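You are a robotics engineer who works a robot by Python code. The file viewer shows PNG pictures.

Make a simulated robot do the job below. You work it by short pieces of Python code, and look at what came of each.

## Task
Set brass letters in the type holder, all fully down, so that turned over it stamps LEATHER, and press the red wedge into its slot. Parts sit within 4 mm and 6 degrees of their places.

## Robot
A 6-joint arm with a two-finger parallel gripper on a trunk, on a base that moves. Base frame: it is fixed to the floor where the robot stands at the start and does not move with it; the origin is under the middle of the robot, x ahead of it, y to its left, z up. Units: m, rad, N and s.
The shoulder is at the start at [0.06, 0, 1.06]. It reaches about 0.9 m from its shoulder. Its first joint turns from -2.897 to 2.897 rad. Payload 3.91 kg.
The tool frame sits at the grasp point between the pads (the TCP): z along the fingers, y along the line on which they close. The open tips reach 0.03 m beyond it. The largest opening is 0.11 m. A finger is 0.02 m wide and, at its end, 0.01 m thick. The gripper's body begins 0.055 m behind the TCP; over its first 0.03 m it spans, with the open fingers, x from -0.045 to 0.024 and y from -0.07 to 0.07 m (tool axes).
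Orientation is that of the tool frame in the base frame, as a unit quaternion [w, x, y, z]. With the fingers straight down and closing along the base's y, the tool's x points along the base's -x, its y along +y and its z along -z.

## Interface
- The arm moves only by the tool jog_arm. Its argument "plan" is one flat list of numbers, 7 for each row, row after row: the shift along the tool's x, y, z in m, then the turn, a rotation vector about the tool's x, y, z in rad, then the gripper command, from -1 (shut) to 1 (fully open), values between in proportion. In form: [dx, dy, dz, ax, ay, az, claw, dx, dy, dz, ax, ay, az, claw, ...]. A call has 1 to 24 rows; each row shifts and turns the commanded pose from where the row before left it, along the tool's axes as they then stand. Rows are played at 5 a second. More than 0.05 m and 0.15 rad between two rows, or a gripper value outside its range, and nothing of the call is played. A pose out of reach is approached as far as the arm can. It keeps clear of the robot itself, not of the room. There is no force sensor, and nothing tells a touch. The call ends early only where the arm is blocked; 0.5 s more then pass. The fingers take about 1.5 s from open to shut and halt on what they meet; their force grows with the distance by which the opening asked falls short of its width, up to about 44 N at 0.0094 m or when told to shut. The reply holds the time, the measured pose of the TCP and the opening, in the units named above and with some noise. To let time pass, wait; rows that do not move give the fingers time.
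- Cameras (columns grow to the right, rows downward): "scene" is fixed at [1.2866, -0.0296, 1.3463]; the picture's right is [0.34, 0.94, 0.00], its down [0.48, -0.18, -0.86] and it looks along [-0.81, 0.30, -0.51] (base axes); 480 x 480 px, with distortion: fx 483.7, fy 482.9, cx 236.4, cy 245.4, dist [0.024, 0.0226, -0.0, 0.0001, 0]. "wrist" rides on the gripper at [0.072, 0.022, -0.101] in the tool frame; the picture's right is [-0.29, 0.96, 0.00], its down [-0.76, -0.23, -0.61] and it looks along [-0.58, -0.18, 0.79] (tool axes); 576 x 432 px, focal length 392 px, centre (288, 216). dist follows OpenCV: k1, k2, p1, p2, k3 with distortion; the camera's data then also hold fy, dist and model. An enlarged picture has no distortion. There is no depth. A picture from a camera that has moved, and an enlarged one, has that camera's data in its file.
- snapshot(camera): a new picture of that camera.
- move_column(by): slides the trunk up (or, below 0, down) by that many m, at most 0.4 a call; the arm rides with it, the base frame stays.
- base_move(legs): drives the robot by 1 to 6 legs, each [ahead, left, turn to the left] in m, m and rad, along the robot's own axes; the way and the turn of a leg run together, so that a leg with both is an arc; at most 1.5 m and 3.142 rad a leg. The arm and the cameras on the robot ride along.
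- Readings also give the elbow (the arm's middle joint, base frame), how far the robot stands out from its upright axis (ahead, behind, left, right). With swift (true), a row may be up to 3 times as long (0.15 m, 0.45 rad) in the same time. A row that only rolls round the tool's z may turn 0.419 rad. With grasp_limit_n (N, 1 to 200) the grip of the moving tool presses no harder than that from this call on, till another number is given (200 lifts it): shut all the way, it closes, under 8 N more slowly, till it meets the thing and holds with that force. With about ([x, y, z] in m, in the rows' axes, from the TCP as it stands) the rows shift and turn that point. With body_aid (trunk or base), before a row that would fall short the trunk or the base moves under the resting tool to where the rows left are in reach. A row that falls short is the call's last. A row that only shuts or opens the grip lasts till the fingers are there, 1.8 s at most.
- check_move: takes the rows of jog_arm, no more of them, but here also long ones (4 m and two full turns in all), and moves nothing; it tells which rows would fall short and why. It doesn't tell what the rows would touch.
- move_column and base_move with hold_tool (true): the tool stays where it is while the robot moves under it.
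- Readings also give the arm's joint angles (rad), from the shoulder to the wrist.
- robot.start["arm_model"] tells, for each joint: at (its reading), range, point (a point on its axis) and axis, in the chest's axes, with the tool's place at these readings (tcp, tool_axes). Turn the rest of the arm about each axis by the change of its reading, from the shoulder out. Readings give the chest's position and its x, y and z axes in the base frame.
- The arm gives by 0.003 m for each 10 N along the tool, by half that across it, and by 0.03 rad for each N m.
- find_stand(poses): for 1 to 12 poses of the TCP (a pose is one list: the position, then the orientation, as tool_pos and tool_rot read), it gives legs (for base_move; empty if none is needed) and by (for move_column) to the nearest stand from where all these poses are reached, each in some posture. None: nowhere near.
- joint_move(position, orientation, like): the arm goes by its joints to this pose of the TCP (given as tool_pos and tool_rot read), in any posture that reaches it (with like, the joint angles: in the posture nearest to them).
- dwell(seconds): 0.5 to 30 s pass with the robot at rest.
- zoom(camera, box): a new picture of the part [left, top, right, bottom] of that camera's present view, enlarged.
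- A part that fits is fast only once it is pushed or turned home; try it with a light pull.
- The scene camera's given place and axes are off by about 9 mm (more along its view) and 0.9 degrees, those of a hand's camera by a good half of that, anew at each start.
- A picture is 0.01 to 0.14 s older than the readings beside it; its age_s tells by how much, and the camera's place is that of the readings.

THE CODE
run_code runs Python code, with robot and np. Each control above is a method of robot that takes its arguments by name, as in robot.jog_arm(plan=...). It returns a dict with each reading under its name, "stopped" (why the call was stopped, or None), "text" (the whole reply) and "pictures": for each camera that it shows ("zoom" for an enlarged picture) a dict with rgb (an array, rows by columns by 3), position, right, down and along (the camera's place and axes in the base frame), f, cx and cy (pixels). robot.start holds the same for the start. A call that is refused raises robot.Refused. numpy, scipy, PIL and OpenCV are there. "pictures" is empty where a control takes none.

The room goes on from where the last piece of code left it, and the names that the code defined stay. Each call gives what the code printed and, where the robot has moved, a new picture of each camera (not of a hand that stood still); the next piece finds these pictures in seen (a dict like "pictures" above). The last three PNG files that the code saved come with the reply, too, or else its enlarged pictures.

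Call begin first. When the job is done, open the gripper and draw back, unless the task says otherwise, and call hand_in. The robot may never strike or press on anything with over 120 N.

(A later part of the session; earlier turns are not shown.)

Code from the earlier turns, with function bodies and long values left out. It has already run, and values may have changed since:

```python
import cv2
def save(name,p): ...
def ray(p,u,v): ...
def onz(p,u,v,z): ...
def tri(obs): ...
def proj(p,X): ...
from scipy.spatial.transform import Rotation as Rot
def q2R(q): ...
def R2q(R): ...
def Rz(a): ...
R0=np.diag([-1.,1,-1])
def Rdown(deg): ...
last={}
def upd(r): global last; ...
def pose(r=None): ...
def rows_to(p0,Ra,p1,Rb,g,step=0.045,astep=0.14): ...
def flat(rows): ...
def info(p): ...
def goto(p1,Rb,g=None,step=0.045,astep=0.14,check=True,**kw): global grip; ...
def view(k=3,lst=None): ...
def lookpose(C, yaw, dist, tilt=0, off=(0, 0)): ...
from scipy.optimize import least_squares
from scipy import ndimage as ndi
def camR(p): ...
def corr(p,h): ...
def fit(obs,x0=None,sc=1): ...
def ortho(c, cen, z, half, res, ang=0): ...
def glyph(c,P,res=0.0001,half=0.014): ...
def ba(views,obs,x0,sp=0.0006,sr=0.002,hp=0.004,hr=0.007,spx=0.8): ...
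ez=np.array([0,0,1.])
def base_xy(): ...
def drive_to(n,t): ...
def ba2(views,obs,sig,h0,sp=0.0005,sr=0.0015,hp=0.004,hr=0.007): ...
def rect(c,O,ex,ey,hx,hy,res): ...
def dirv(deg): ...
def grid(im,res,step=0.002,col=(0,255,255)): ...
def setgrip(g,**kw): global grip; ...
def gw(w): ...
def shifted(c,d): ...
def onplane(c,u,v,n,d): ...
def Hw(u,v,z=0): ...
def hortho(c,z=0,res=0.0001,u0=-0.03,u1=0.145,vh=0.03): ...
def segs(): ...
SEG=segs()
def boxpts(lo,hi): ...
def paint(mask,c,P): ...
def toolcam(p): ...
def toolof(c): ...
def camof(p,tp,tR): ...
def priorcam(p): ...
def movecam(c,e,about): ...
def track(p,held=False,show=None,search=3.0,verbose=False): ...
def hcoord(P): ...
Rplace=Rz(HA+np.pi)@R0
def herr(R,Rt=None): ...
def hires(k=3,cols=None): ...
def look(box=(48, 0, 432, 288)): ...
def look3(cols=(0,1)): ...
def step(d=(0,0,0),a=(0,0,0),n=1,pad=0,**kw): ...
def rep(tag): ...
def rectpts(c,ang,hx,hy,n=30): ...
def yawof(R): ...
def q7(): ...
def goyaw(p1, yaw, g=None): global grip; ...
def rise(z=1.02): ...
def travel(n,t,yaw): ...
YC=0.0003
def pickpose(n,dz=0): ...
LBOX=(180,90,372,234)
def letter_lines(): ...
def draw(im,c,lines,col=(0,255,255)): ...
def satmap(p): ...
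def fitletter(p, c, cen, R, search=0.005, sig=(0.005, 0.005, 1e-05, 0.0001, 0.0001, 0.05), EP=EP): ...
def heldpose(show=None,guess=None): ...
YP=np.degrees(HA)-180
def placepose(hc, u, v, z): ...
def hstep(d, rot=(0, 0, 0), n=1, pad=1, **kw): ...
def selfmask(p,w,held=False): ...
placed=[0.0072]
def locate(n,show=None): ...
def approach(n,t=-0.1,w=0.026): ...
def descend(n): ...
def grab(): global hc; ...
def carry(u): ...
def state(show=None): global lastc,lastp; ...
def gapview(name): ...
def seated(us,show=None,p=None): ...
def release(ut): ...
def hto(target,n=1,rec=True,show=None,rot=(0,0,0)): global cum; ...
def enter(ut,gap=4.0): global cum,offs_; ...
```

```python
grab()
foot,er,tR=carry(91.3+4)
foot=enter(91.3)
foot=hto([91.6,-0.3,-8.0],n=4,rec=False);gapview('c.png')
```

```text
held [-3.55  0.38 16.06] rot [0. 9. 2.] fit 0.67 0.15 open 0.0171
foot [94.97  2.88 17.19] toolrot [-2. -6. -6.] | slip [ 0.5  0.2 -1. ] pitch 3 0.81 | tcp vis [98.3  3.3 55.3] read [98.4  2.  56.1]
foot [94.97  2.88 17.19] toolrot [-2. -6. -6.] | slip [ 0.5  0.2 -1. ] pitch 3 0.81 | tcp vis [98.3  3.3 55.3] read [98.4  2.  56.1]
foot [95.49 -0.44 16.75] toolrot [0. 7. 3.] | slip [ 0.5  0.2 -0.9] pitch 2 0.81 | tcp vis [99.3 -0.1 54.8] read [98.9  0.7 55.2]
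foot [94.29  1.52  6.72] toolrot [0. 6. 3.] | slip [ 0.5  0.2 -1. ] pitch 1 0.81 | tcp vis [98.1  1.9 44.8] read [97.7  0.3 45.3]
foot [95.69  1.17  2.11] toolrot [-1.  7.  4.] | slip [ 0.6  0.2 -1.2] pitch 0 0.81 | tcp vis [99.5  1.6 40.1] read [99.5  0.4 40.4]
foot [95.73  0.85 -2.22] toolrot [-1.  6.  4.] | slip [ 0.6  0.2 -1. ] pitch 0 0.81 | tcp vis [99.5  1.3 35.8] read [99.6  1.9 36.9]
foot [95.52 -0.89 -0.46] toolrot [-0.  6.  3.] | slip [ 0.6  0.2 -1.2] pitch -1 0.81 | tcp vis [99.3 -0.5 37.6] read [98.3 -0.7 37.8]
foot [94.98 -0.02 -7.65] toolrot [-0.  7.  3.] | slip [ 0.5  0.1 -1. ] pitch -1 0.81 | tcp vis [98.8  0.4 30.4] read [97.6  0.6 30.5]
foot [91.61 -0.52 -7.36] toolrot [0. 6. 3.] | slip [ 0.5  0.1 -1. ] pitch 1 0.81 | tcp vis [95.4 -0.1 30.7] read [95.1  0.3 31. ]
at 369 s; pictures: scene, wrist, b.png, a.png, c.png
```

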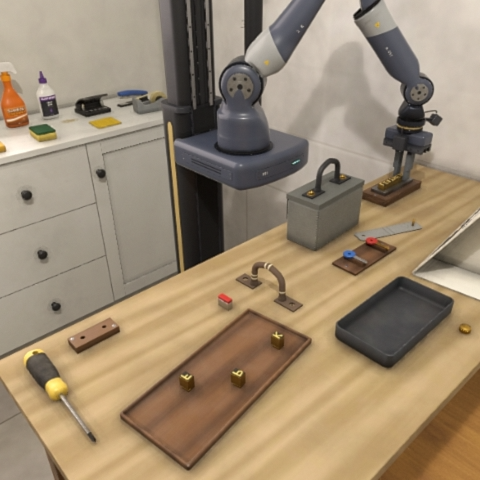

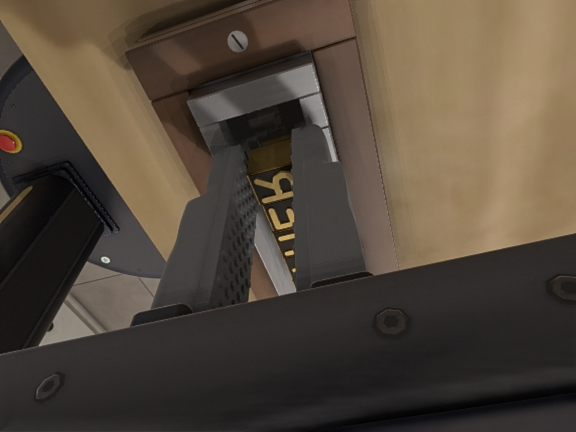

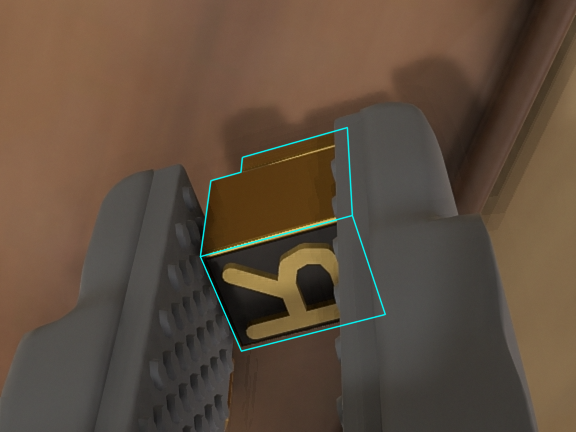

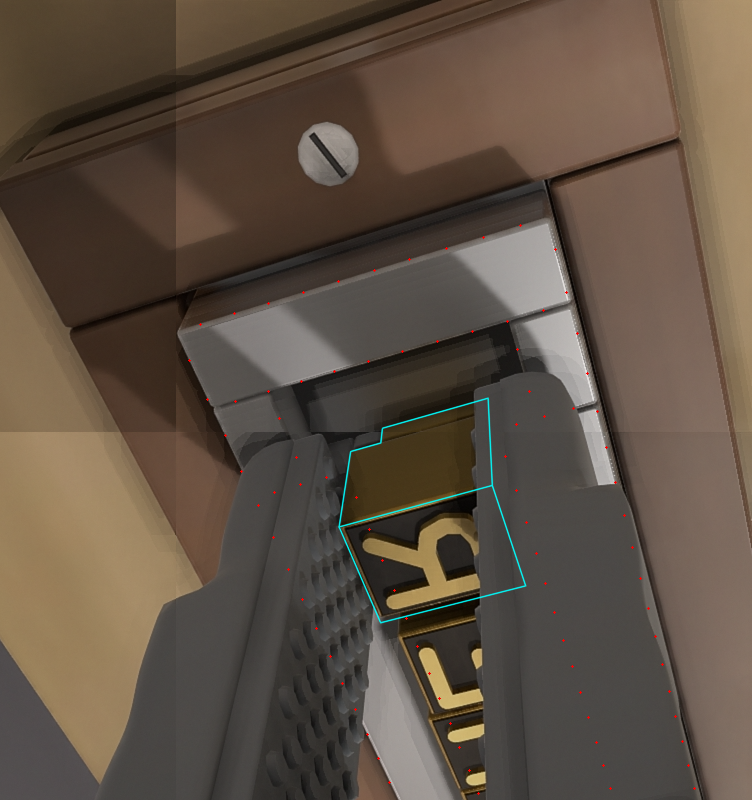

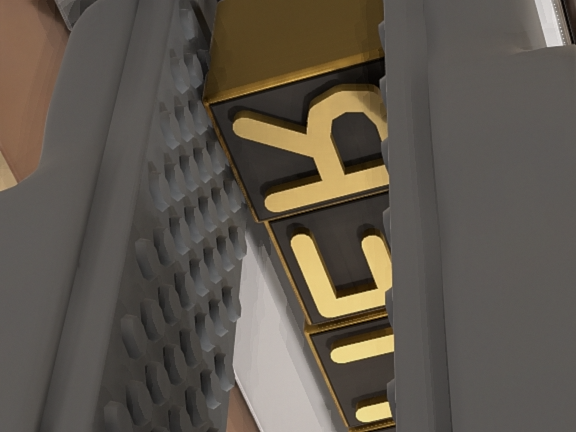

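```python
release(91.6)
```

```text
foot [91.61 -0.52 -7.36] toolrot [0. 6. 2.] | slip [ 0.6  0.1 -1.1] pitch 1 0.81 | tcp vis [95.4 -0.1 30.7] read [95.1  0.3 31. ]
foot [91.38 -0.94 -9.08] toolrot [0. 7. 3.] | slip [ 0.6  0.2 -1.1] pitch 1 0.81 | tcp vis [95.2 -0.5 29. ] read [94.9 -0.3 29.5]
track n 56 30 med 0.09 corr [-0.69 -0.18 -0.92 -0.2  -0.21  1.12]
top [91.16 -0.51 12.35] rot [-14. -16.  -0.] 0.99 0.24
tcp [103.4  11.6 105.3]
at 373 s; pictures: scene, wrist, b.png, a.png
```

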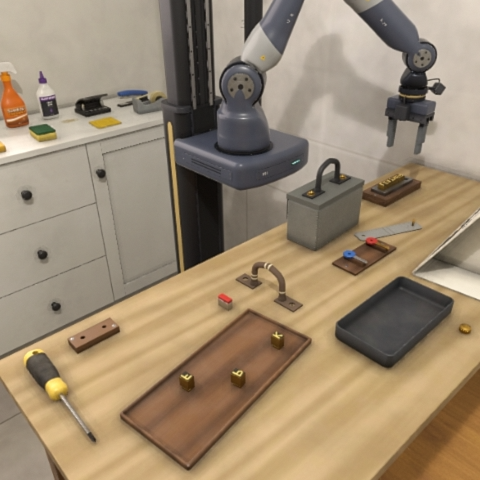

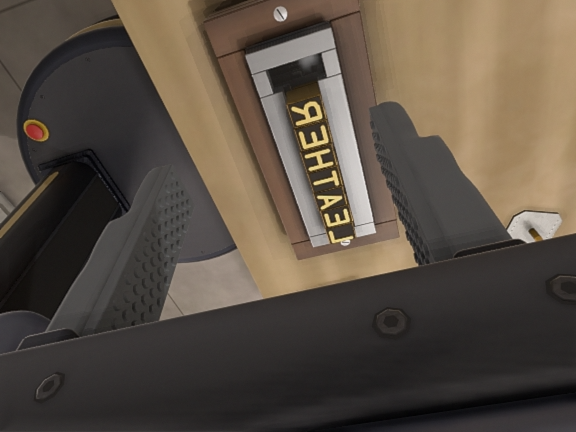

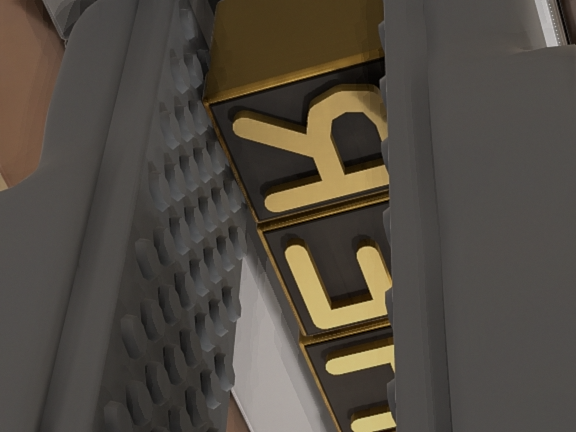

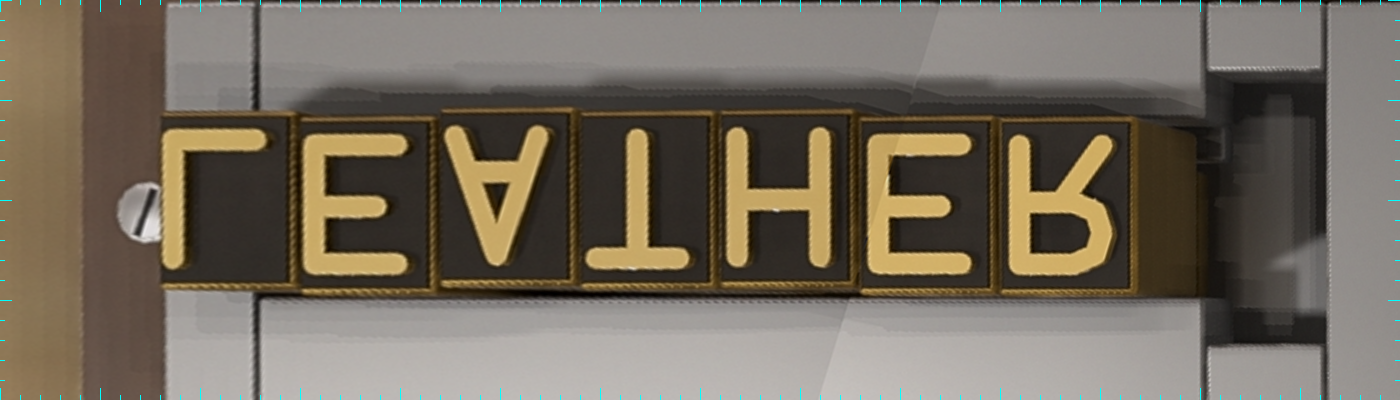

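```python
travel(0.17,-0.05,23)
WC=np.array([0.598,0.19,0.795]);wviews=[]
for a in [(30,.21,0),(115,.21,0),(-60,.21,0)]:
    pp,R=lookpose(WC,*a,off=(0,-0.15));print(pp)
    p0,Ra=pose()
    if p0[2]<0.95: goto([p0[0],p0[1],0.95],Ra)
    goyaw([pp[0],pp[1],0.95],a[0],g=1.0);goto(pp,R);step(pad=1)
    p=look((216,100,360,208));wviews.append(p)
save('a.png',np.hstack([w['rgb'] for w in wviews]))
p=robot.zoom(camera='scene',box=[185,262,265,342])['pictures']['zoom'];save('b.png',p)
```

```text
[0.57231708 0.18388298 0.87773827]
[0.60185533 0.16388168 0.87773827]
[0.59188298 0.21568292 0.87773827]
at 395 s; pictures: scene, wrist, a.png, b.png
```

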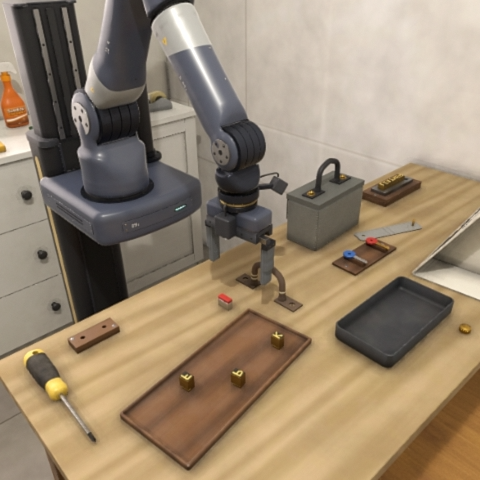

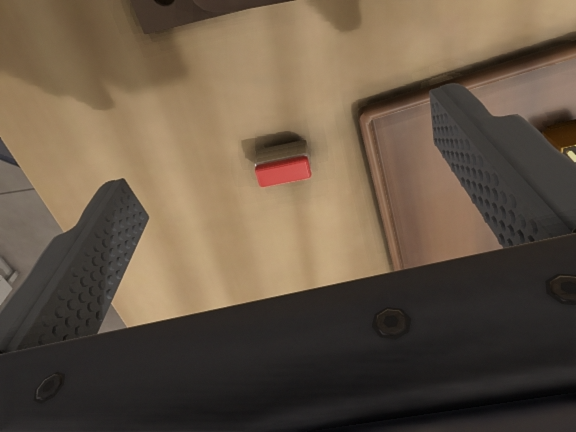

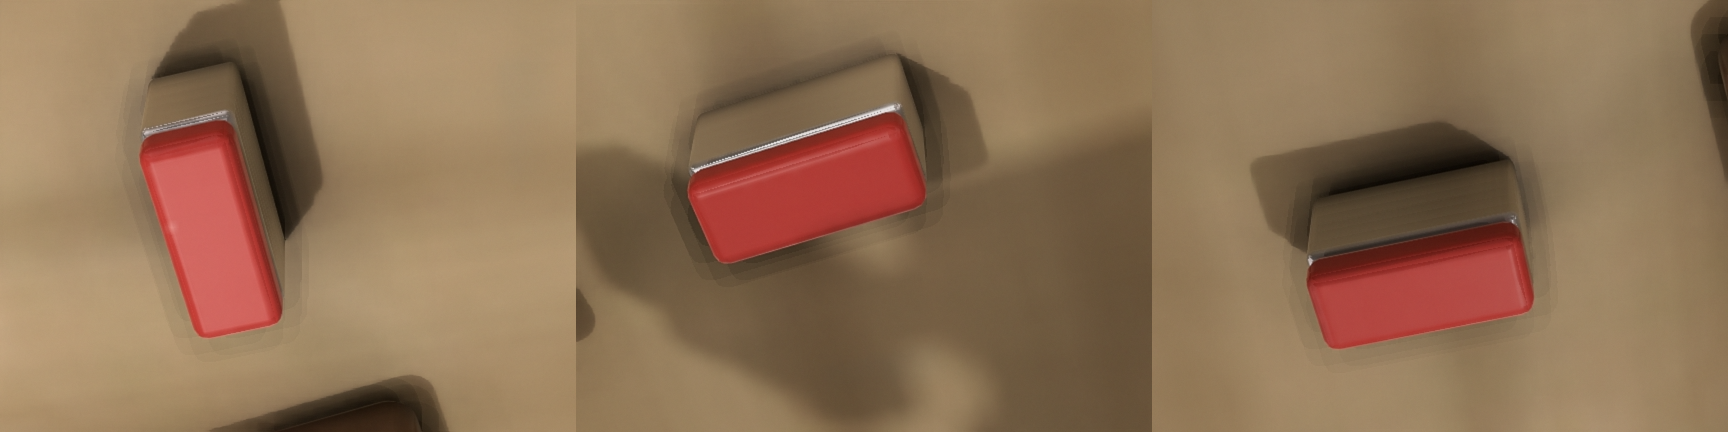

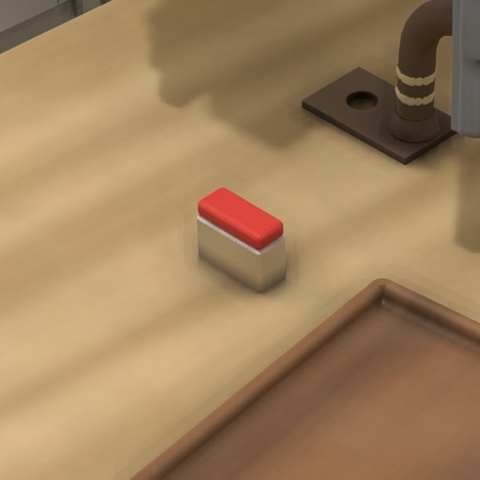

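```python
wo=[[((-1,-1,0),(152,79)),((-1,1,0),(234,61)),((-1,-1,1),(143,132)),((-1,1,1),(229,112)),((1,-1,2),(200,339)),((1,1,2),(284,322))],
[((1,-1,0),(122,114)),((-1,-1,0),(323,53)),((1,-1,1),(115,171)),((-1,-1,1),(324,104)),((1,1,2),(143,266)),((-1,1,2),(353,205))],
[((-1,1,0),(161,198)),((1,1,0),(360,157)),((-1,1,1),(156,260)),((1,1,1),(365,216)),((-1,-1,2),(178,351)),((1,-1,2),(384,310))]]
wc0=[priorcam(w) for w in wviews]
def wres(x):
    out=[];R=Rz(x[2])
    for j,(c,o) in enumerate(zip(wc0,wo)):
        e=x[14+3*j:17+3*j];cc=shifted(c,-e)
        for (sx,sy,l),uv in o:
            P=np.array([x[0],x[1],x[9+l]])+R@[sx*x[3+l],sy*x[6+l],0];out+=list(proj(cc,P)-uv)
        out+=list(e/0.0005)
    out+=[x[12],x[13]]
    return np.array(out)
s=least_squares(wres,np.r_[.598,.19,.4,[.014]*3,[.006]*3,.78,.795,.80,0,0,np.zeros(9)],x_scale=0.001)
print(s.x[:2],np.degrees(s.x[2]),s.x[3:9]*2000,s.x[9:12],np.abs(s.fun).max(),s.x[14:]*1000)
WX=s.x
tl=[]
for j,nrm,off in [(0,-dirv(np.degrees(WX[2])),WX[4]),(1,-dirv(np.degrees(WX[2])+90),WX[7]),(2,dirv(np.degrees(WX[2])+90),WX[7])]:
    tl.append(grid(rect(shifted(wc0[j],-WX[14+3*j:17+3*j]),np.array([WX[0],WX[1],0.792])+nrm*off,np.cross(ez,nrm),ez,0.02,0.02,0.0001),0.0001))
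save('a.png',np.hstack(tl))
```

```text
[0.60036861 0.1841629 ] 26.034929010712485 [27.83050427 27.66635609 27.60565172 11.30124797 10.90587336 11.43749887] [0.78161565 0.7975629  0.80283872] 2.066636969328324 [-0.45584679 -0.18455977  0.27501196  1.03331848  0.44227795 -0.01693622
 -0.57747172 -0.25771816 -0.25807578]
at 395 s; pictures: a.png
```

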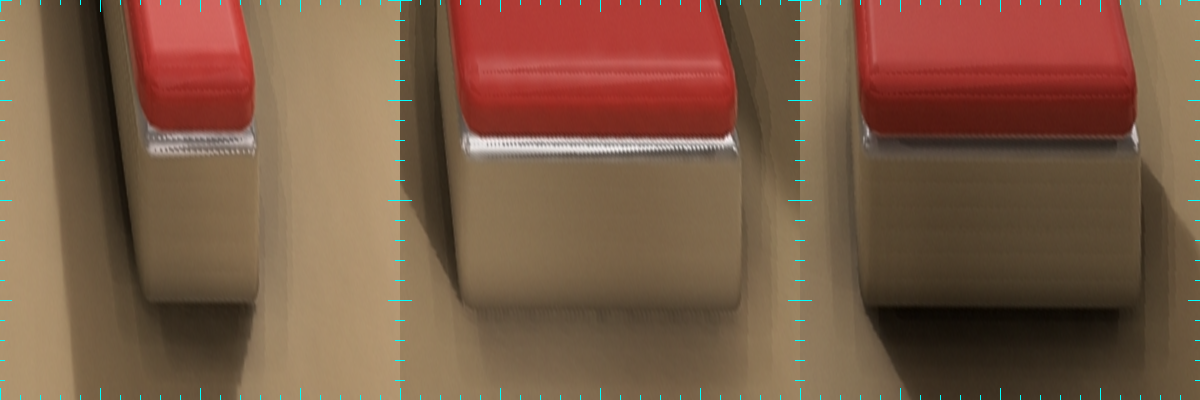

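```python
def redpts(p):
    f=cv2.GaussianBlur(p['rgb'].astype(np.float32),(0,0),0.6);r=(f[...,0]-f[...,1])/(f[...,0]+f[...,1]+10)
    m=r>0.2;lab,k=ndi.label(m);i=np.argmax(ndi.sum(m,lab,range(1,k+1)))+1;m=ndi.binary_fill_holes(lab==i)
    return np.argwhere(m^ndi.binary_erosion(m))[:,::-1]+.5
ANG=np.radians(np.arange(0,360,3.));DIRS=np.c_[np.cos(ANG),np.sin(ANG)]
def capsup(c,cen,R,dims):
    hx,hy,h,r=dims
    P=cen+boxpts([-hx+r,-hy+r,r],[hx-r,hy-r,h-r])@R.T
    uv=proj(c,P).T;rad=c['f']*r/((P-c['position'])@c['along'])
    return (uv@DIRS.T+rad[:,None]).max(0)
sup=[(redpts(w)@DIRS.T).max(0)+.5 for w in wviews]
def cres(x):
    R=Rz(x[3])@R0;out=[]
    for j in range(3):
        e=x[8+3*j:11+3*j];out+=[(capsup(shifted(wc0[j],-e),x[:3],R,x[4:8])-sup[j])*0.5,e/0.0005]
    return np.concatenate(out)
s=least_squares(cres,np.r_[WX[0],WX[1],0.803,np.radians(-64),.006,.014,.005,.0012,np.zeros(9)],x_scale=0.001)
print(s.x[:3],np.degrees(s.x[3]),s.x[4:8]*1000,np.abs(s.fun).max(),s.x[8:]*1000)
WD=s.x[4:8];WCEN=s.x[:3];WYAW=np.degrees(s.x[3])
def wlines(h=0.022,hx=0.006,hy=0.014):
    P=lambda x,y,z:[x*hx,y*hy,z]
    return np.array([(P(1,-1,0),P(1,1,0)),(P(-1,-1,0),P(-1,1,0)),(P(-1,-1,0),P(1,-1,0)),(P(-1,1,0),P(1,1,0)),(P(1,-1,h),P(1,1,h)),(P(1,-1,0),P(1,-1,h)),(P(1,1,0),P(1,1,h))])
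def wfit(p,c,cen,R,sig=(.005,.005,.001,1e-4,1e-4,.05),keep=None):
    su=(redpts(p)@DIRS.T).max(0)+.5;k=np.ones(len(ANG),bool) if keep is None else keep
    app=lambda e:(cen+R@e[:3],R@Rot.from_rotvec(e[3:]).as_matrix())
    s=least_squares(lambda e:np.r_[(capsup(c,*app(e),WD)-su)[k]*0.5,e/np.array(sig)],np.zeros(6),x_scale=0.001,loss='soft_l1')
    return (*app(s.x),np.median(np.abs(s.fun[:-6]))*2)
def wlocate(show=None):
    p=look(LBOX);c=priorcam(p);tp,tR=toolof(c)
    cen,R,md=wfit(p,c,WCEN,Rdown(WYAW));rel=tR.T@(cen-tp);ye=(yawof(tR)-yawof(R)+180)%360-180
    print('wedge shift',((cen-WCEN)*1000).round(1),'in tool',(rel*1000).round(1),'yaw err',round(ye,1),round(md,2))
    if show: o=p['rgb'].copy();draw(o,c,cen+wlines()@R.T);save(show,o)
    return rel,ye
WXC=0.002
R=Rdown(WYAW);pp=WCEN-R@np.array([WXC,YC,0.034])
goto(pp+0.02*ez,R,g=gw(0.042));goto(pp,R,step=0.01);step(pad=1)
rel,ye=wlocate('a.png')
```

```text
[0.60039943 0.18399984 0.80426445] -64.08075306894516 [ 6.04649187 14.14239281  6.40698491  2.09467992] 1.8604434003139858 [-0.40090796 -0.21073949  0.24681236  0.9302217   0.42025625 -0.35376935
 -0.52931376 -0.20951673  0.10695695]
wedge shift [ 0.2  0.9 -0.1] in tool [ 3.1  1.  32.9] yaw err 0.2 0.32
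at 398 s; pictures: scene, wrist, a.png
```

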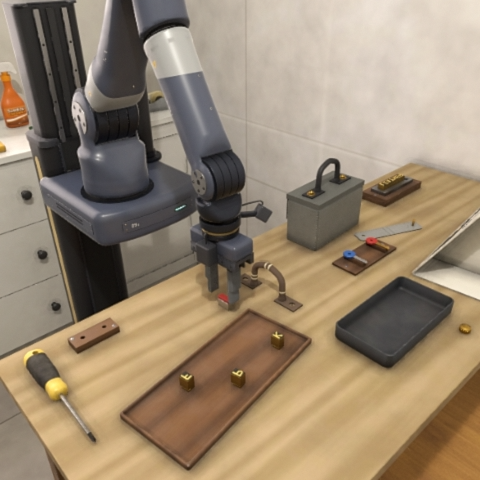

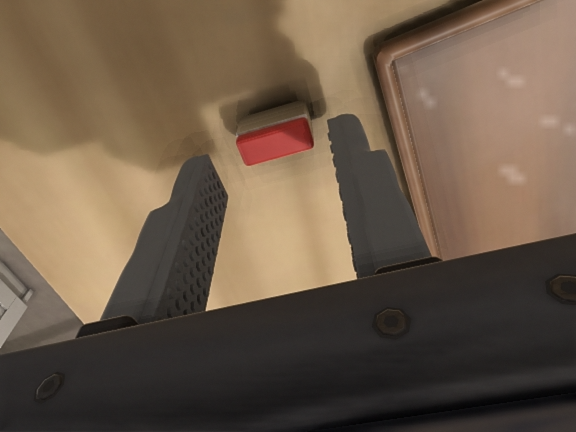

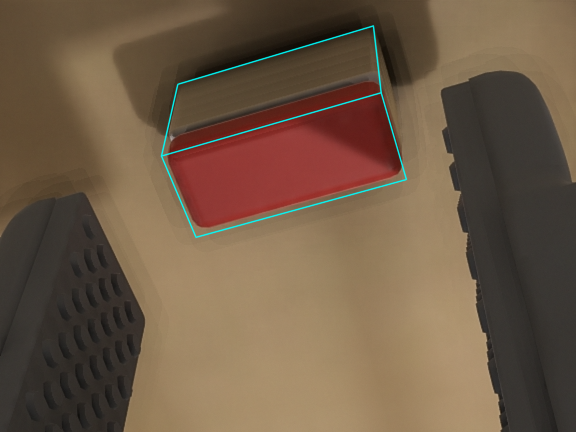

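```python
step((rel[0]-WXC,rel[1]-YC,rel[2]-0.0158),n=4,pad=1);rel,ye=wlocate('a.png')
assert abs(rel[2]-0.0158)<0.002 and abs(rel[1])<0.002
setgrip(-1,grasp_limit_n=30);upd(robot.dwell(seconds=0.5));print(last['opening'],last['tool_pos'])
p=look(LBOX);save('b.png',p);pg=p
step((0,0,-0.012),n=2);step((0,0,-0.03),n=2)
p=look(LBOX);save('c.png',p);print(last['opening'])
```

```text
wedge shift [ 0.7  0.8 -0.1] in tool [ 2.   0.2 15.4] yaw err 0.4 0.31
0.0271 [0.602, 0.1817, 0.8202]
0.0271
at 403 s; pictures: scene, wrist, a.png, b.png, c.png
```

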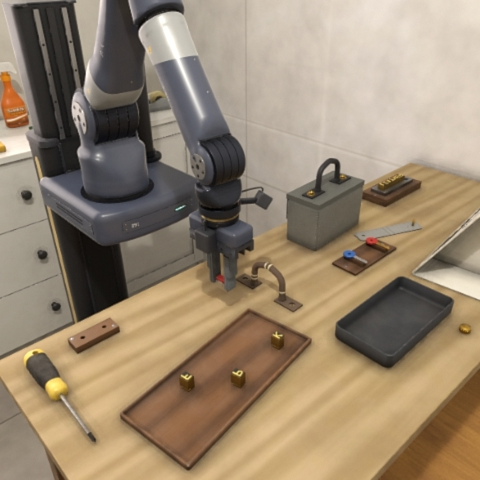

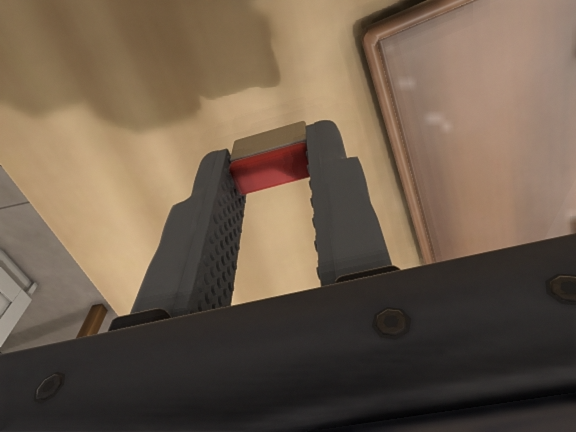

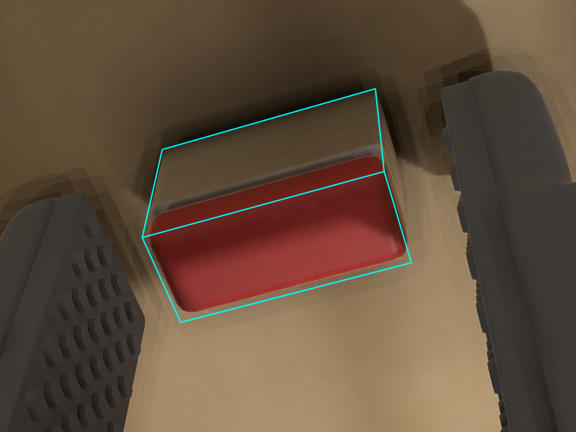

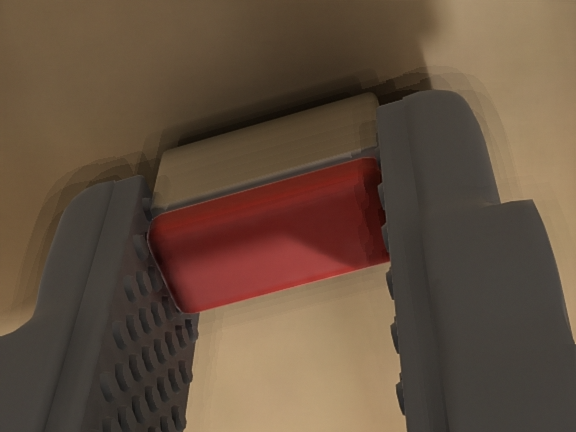

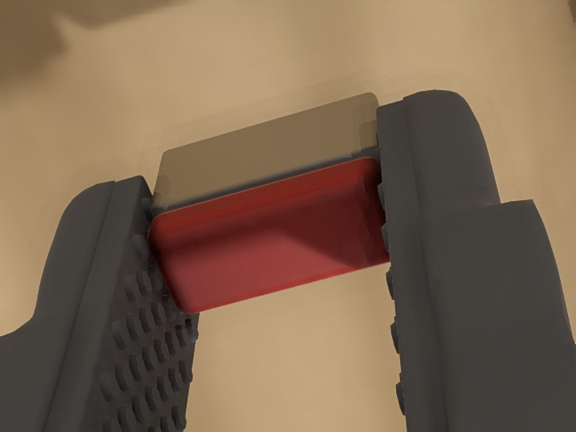

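```python
adeg=np.degrees(ANG);KEEP=(adeg>84)&(adeg<250)
def wheld(p=None,guess=(0.002,0.0002,0.0154)):
    p=p or look(LBOX);c=toolcam(p)
    cen,R,md=wfit(p,c,np.array(guess),np.eye(3),sig=(.003,.0003,.0005,.002,.003,.003),keep=KEEP)
    return cen,R,md
cen,R,md=wheld(p);print(cen*1000,Rot.from_matrix(R).as_rotvec()*1000,md)
hc=cen.copy();HB=np.array([[-.0065,-.0145,-.0005],[.0065,.0145,.0225]])
def state(show=None):
    global lastp,lastc
    p=look3();c=track(p,held=True,search=4.0);tp,tR=toolof(c);lastp,lastc=p,c
    cen,R,md=wheld(p,hc)
    foot=hcoord(tp+tR@(hc+np.array([0,0,0.022])));er=herr(tR)
    print('foot',foot.round(2),'toolrot',er.round(0),'| slip',((cen-hc)*1000).round(1),round(md,2),'| tcp vis',hcoord(tp).round(1),'read',hcoord(p['tool'][0]).round(1))
    if show:
        o=p['rgb'].copy();draw(o,toolcam(p),hc+wlines())
        for (u,v,oo,hl) in SEG:
            x,y=proj(c,Hw(u/1000,v/1000));cv2.circle(o,(int(x),int(y)),1,(255,0,0),-1)
        save(show,o[:800,400:1152])
    return foot,er,tR
UW=107.72
travel(0.17,0.35,YP)
pp=placepose(hc,UW,0,22)
goto([pp[0],pp[1],1.0],Rplace);goto(pp+0.03*ez,Rplace);goto(pp,Rplace,step=0.015);step(pad=1)
foot,er,tR=state('a.png')
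```

```text
[ 2.09785114 -0.10886841 15.08917425] [ 0.12438314 -0.07074595  0.31984233] 0.4418526603682835
foot [107.89   0.59  22.25] toolrot [ 2.  2. -5.] | slip [ 0.  0. -0.] 0.48 | tcp vis [105.9   0.4  59.3] read [106.   -0.2  59.3]
at 413 s; pictures: scene, wrist, a.png
```

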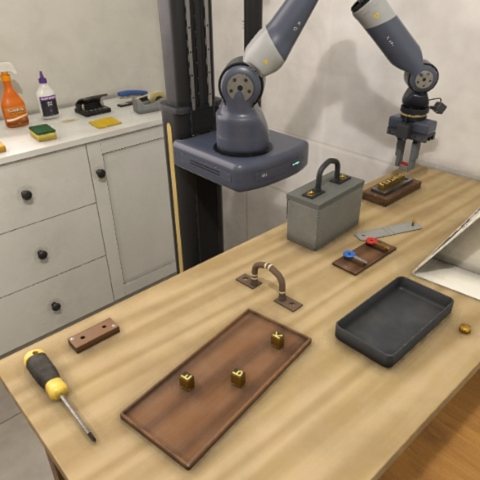

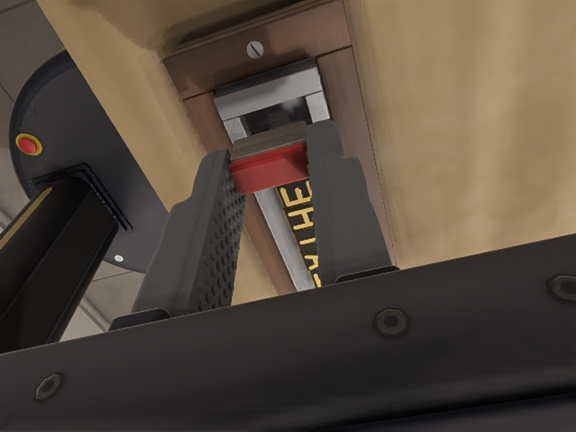

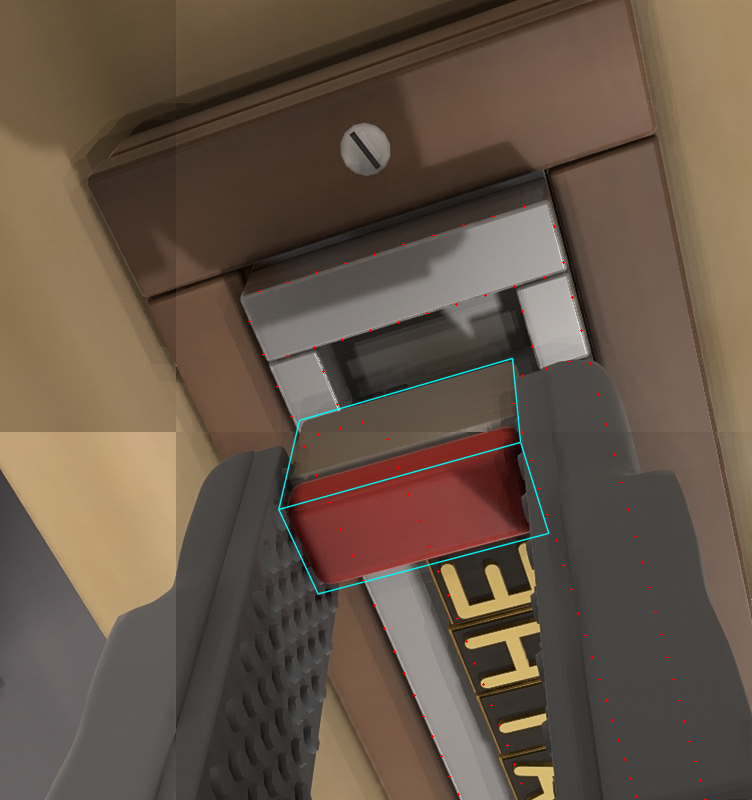

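```python
hc[1]=0.00022;hc[2]=0.0153
foot,er,tR=state();cum=np.zeros(3);offs_=[foot.copy()]
foot=hto([UW,0,16],rot=-er*0.6,n=2)
for z in (11,7,4): foot=hto([UW,0,z],n=2)
foot=hto([UW,0,1.8],n=2,show='a.png')
print((np.array(offs_)-np.mean(offs_,0)).round(2))
p=look((215,95,335,185));save('b.png',p)
```

```text
foot [107.89   0.26  22.04] toolrot [ 2.  2. -5.] | slip [ 0.  -0.3 -0.3] 0.47 | tcp vis [105.9   0.4  59.3] read [106.   -0.2  59.3]
foot [107.77   0.26  15.2 ] toolrot [ 2.  2. -5.] | slip [ 0.  -0.3 -0.3] 0.48 | tcp vis [105.7   0.4  52.5] read [105.8  -0.6  52.9]
foot [108.16   0.26  11.34] toolrot [ 2.  2. -5.] | slip [ 0.1 -0.3 -0.3] 0.47 | tcp vis [106.1   0.4  48.6] read [105.8   0.9  49.5]
foot [107.62  -0.28   6.28] toolrot [ 2.  3. -5.] | slip [-0.  -0.2 -0.3] 0.3 | tcp vis [105.6  -0.1  43.6] read [104.9  -2.3  43.8]
foot [107.77  -0.12   4.62] toolrot [ 1.  2. -5.] | slip [-0.1 -0.2 -0.2] 0.31 | tcp vis [105.7   0.1  41.9] read [105.   -0.   42.6]
foot [107.1   -0.35   2.03] toolrot [ 2.  3. -5.] | slip [-0.  -0.2 -0.3] 0.34 | tcp vis [105.1  -0.2  39.3] read [105.3  -0.8  39. ]
[[-0.05 -0.06  0.31]
 [-0.    0.2  -0.5 ]
 [ 0.41  0.32  0.24]
 [ 0.01 -0.13 -0.7 ]
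 [ 0.15 -0.04  0.46]
 [-0.52 -0.29  0.19]]
at 416 s; pictures: scene, wrist, a.png, b.png
```

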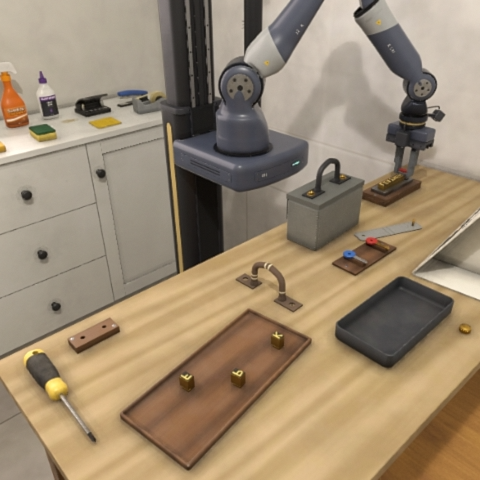

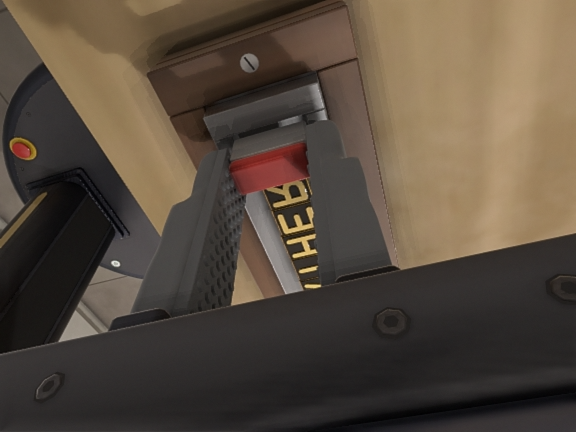

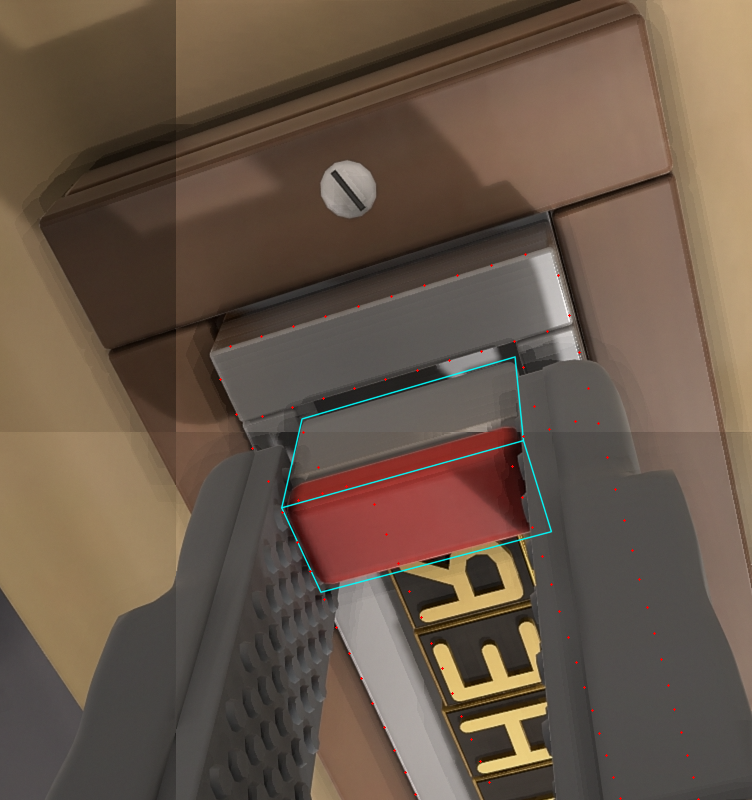

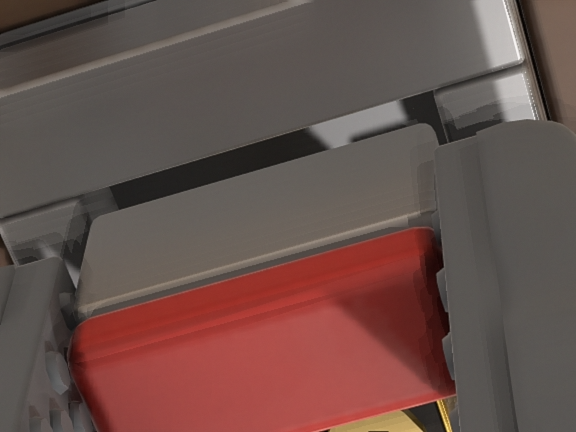

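```python
foot=hto([UW+0.15,0.1,0.8],rec=False)
foot=hto([UW+0.15,0.1,-1.8],n=3,rec=False,show='a.png')
p=look((215,95,335,185));save('b.png',p)
```

```text
foot [107.89   0.5    0.12] toolrot [ 2.  2. -5.] | slip [-0.  -0.2 -0.3] 0.27 | tcp vis [105.9   0.6  37.4] read [105.8   0.5  37.2]
foot [107.39   0.11  -1.92] toolrot [ 1.  2. -5.] | slip [-0.1 -0.2 -0.3] 0.3 | tcp vis [105.4   0.3  35.4] read [104.5   0.1  35.8]
at 418 s; pictures: scene, wrist, a.png, b.png
```

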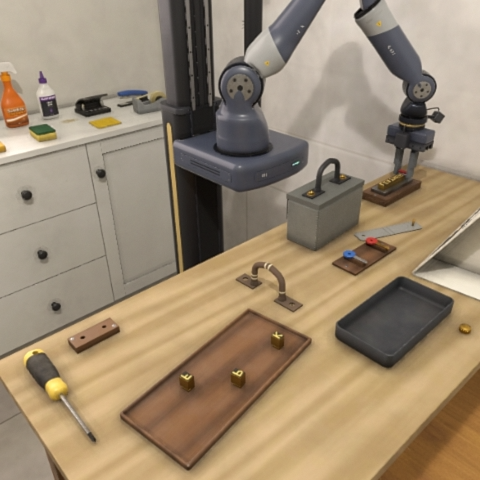

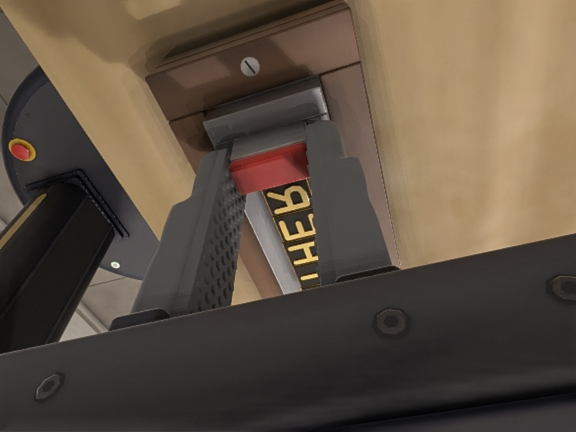

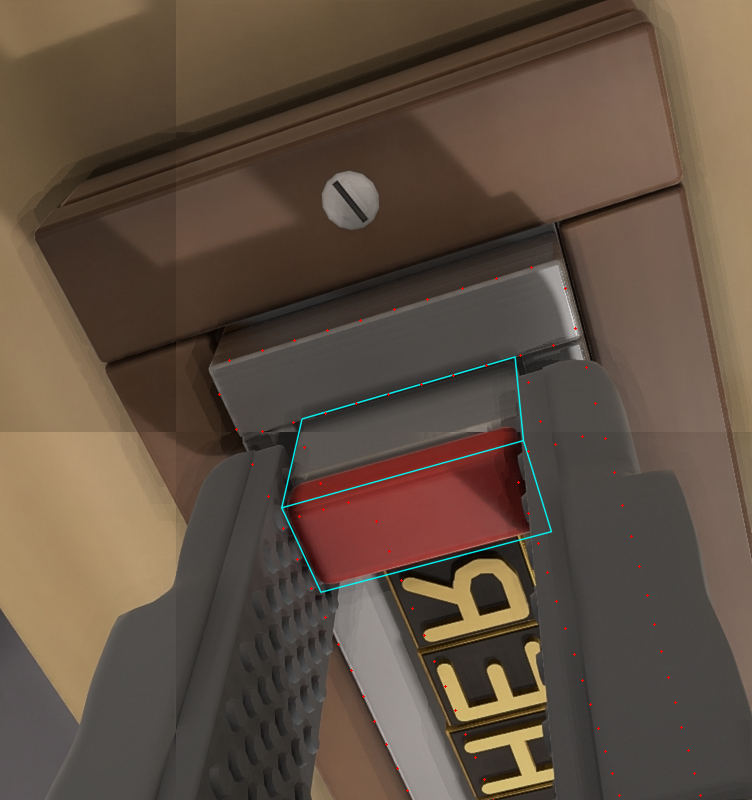

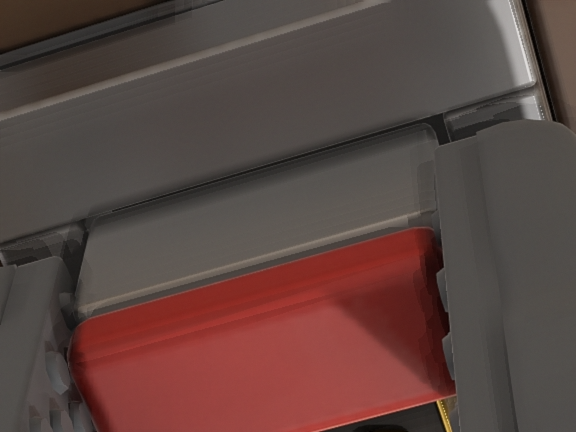

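```python
for z in (-4,-6,-8,-10,-12):
    print(z,end=' ');foot=hto([UW,0.1,z],n=2,rec=False,show='a.png')
    if foot[2]-z>3.5: break
p=robot.zoom(camera='scene',box=[355,145,435,225])['pictures']['zoom'];save('b.png',p)
```

```text
-4 foot [107.07  -0.39  -4.5 ] toolrot [ 2.  2. -5.] | slip [-0.1 -0.2 -0.3] 0.32 | tcp vis [105.   -0.2  32.8] read [104.7  -1.3  33.2]
-6 foot [107.7   -0.65  -5.56] toolrot [ 2.  2. -5.] | slip [-0.  -0.2 -0.3] 0.32 | tcp vis [105.7  -0.5  31.7] read [105.2  -0.3  31.9]
-8 foot [107.31  -0.26  -8.53] toolrot [ 0.  2. -5.] | slip [-0.1 -0.2 -0.3] 0.27 | tcp vis [105.3  -0.   28.8] read [104.    0.3  28.5]
-10 foot [103.24  -0.28  -8.78] toolrot [ 0.  2. -6.] | slip [-0.1 -0.2 -0.2] 0.3 | tcp vis [101.2  -0.1  28.5] read [104.7  -0.3  28.8]
-12 foot [103.31  -0.28  -8.78] toolrot [ 0. -1. -6.] | slip [-0.  -0.2 -0.3] 0.3 | tcp vis [101.2  -0.1  28.5] read [104.6  -0.3  28.8]
at 422 s; pictures: scene, wrist, a.png, b.png
```

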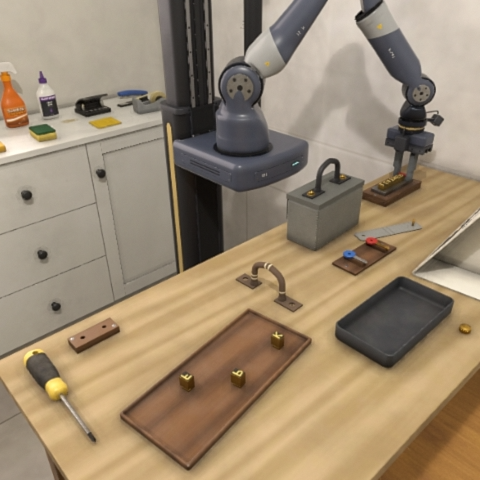

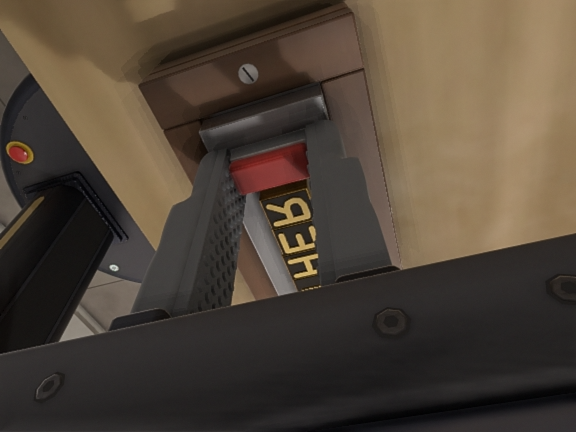

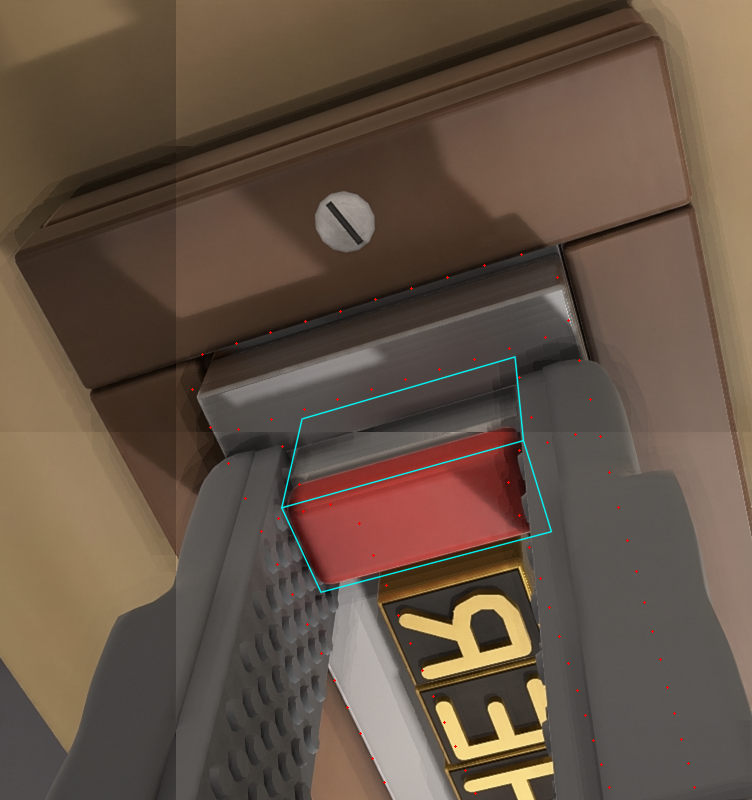

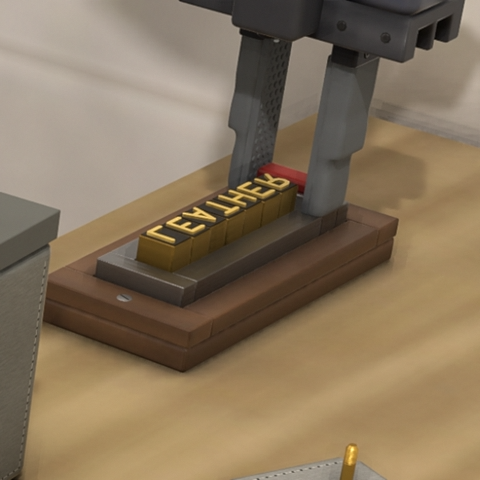

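```python
hstep([0,0,2.5]);cum=cum+[0,0,2.5]
setgrip(gw(0.042));upd(robot.dwell(seconds=0.5))
hstep([0,0,10],n=2);hstep([0,0,25],n=2)
goto(Hw(0.10,0.0,0.085),Rplace,g=gw(0.06));step(pad=1)
def wcheck(show='a.png'):
    global hc
    p=look3();m_placed=list(placed);placed.append(0.1077)
    c=track(p,search=2.5,verbose=True);placed[:]=m_placed
    cen,R,md=wfit(p,c,Hw(UW/1000,0,0.013),Rplace,sig=(.003,.003,.003,.01,.003,.05))
    print('wedge top',hcoord(cen).round(2),herr(R).round(0),round(md,2),'tcp',hcoord(toolof(c)[0]).round(1))
    save(show,grid(hortho(c,z=0.013,res=0.0001,u0=-0.01,u1=0.13,vh=0.024),0.0001));return p,c
pw1,cw1=wcheck()
p=robot.zoom(camera='scene',box=[355,145,435,225])['pictures']['zoom'];save('b.png',p);sc1=p['rgb']
```

```text
track n 36 21 med 0.033 corr [-0.26  0.52 -0.48  0.28 -0.01 -0.62]
wedge top [107.77  -0.1   12.3 ] [-1.  0. -7.] 0.21 tcp [102.7  -1.3  85.3]
at 427 s; pictures: scene, wrist, a.png, b.png
```

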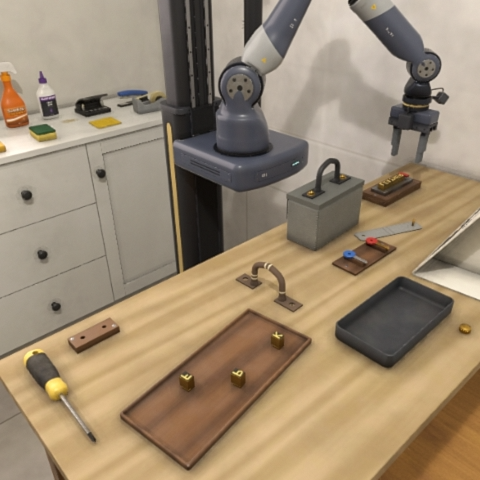

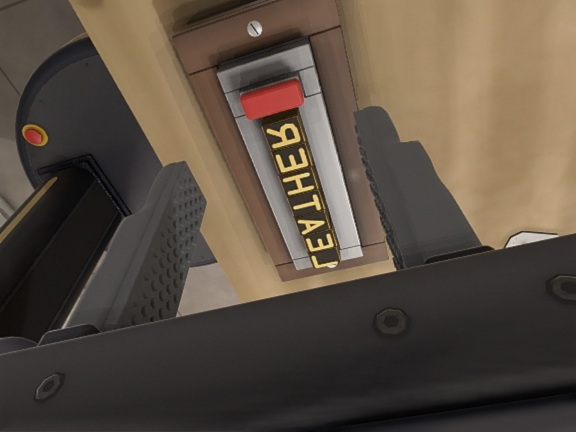

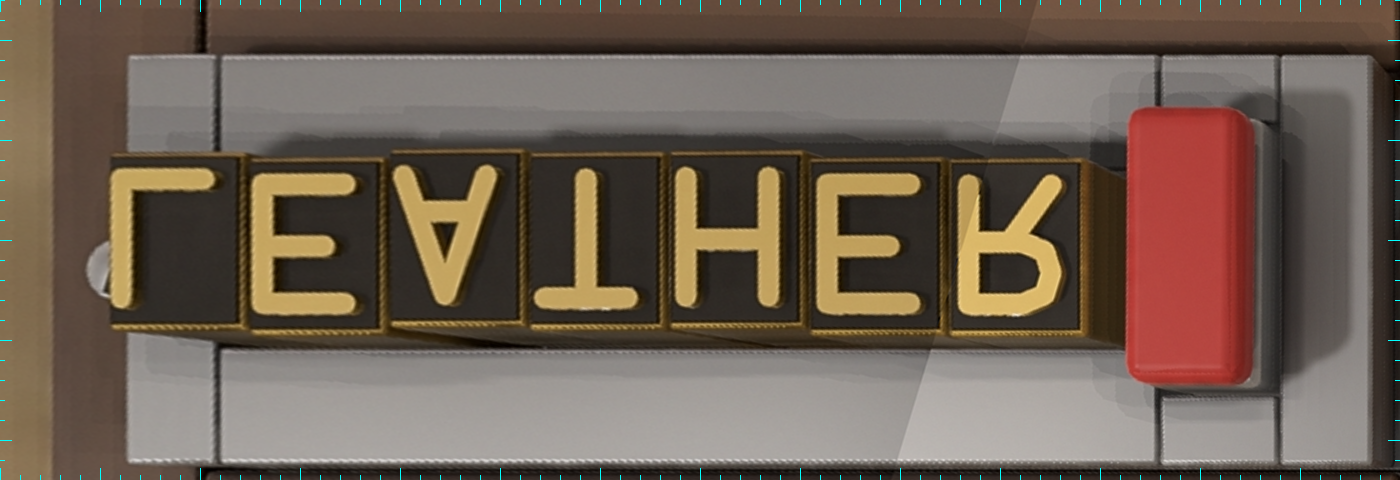

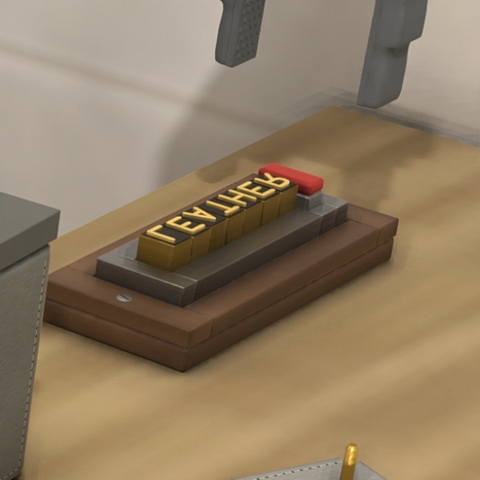

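```python
setgrip(-1,grasp_limit_n=20);upd(robot.dwell(seconds=0.5))
goto(Hw(0.1105,0,0.050),Rplace,step=0.01);step(pad=1)
def tcpvis():
    p=look3();placed.append(0.1077);c=track(p,search=2.0);placed.pop();t=hcoord(toolof(c)[0])
    print('tcp vis',t.round(1),'read',hcoord(p['tool'][0]).round(1));return t
t=tcpvis()
hstep([110.5-t[0],-t[1],43-t[2]],n=2);t=tcpvis();z=43
for dz in (2,2,2,3,3,2):
    hstep([0,0,-dz],n=2);z-=dz;print('aim',z,last['stopped'],end=' ');t=tcpvis()
    if last['stopped'] or t[2]-z>10.5: break
p=robot.zoom(camera='scene',box=[355,145,435,225])['pictures']['zoom'];save('b.png',p)
```

```text
tcp vis [111.7   1.3  48.1] read [111.5   0.6  48.4]
tcp vis [111.   -0.9  43.1] read [110.9  -2.2  43.1]
aim 41 None tcp vis [110.9  -1.   40.9] read [110.9  -1.4  40.8]
aim 39 None tcp vis [110.8  -0.7  39.9] read [110.5  -0.8  39.5]
aim 37 None tcp vis [110.8  -0.6  39.9] read [110.5  -0.8  39.5]
aim 34 None tcp vis [110.6  -0.7  39.5] read [110.4  -0.8  39.4]
aim 31 None tcp vis [110.7  -0.7  39.4] read [110.5  -0.8  39.4]
aim 29 None tcp vis [110.7  -0.7  39.4] read [110.5  -0.8  39.4]
at 437 s; pictures: scene, wrist, b.png
```

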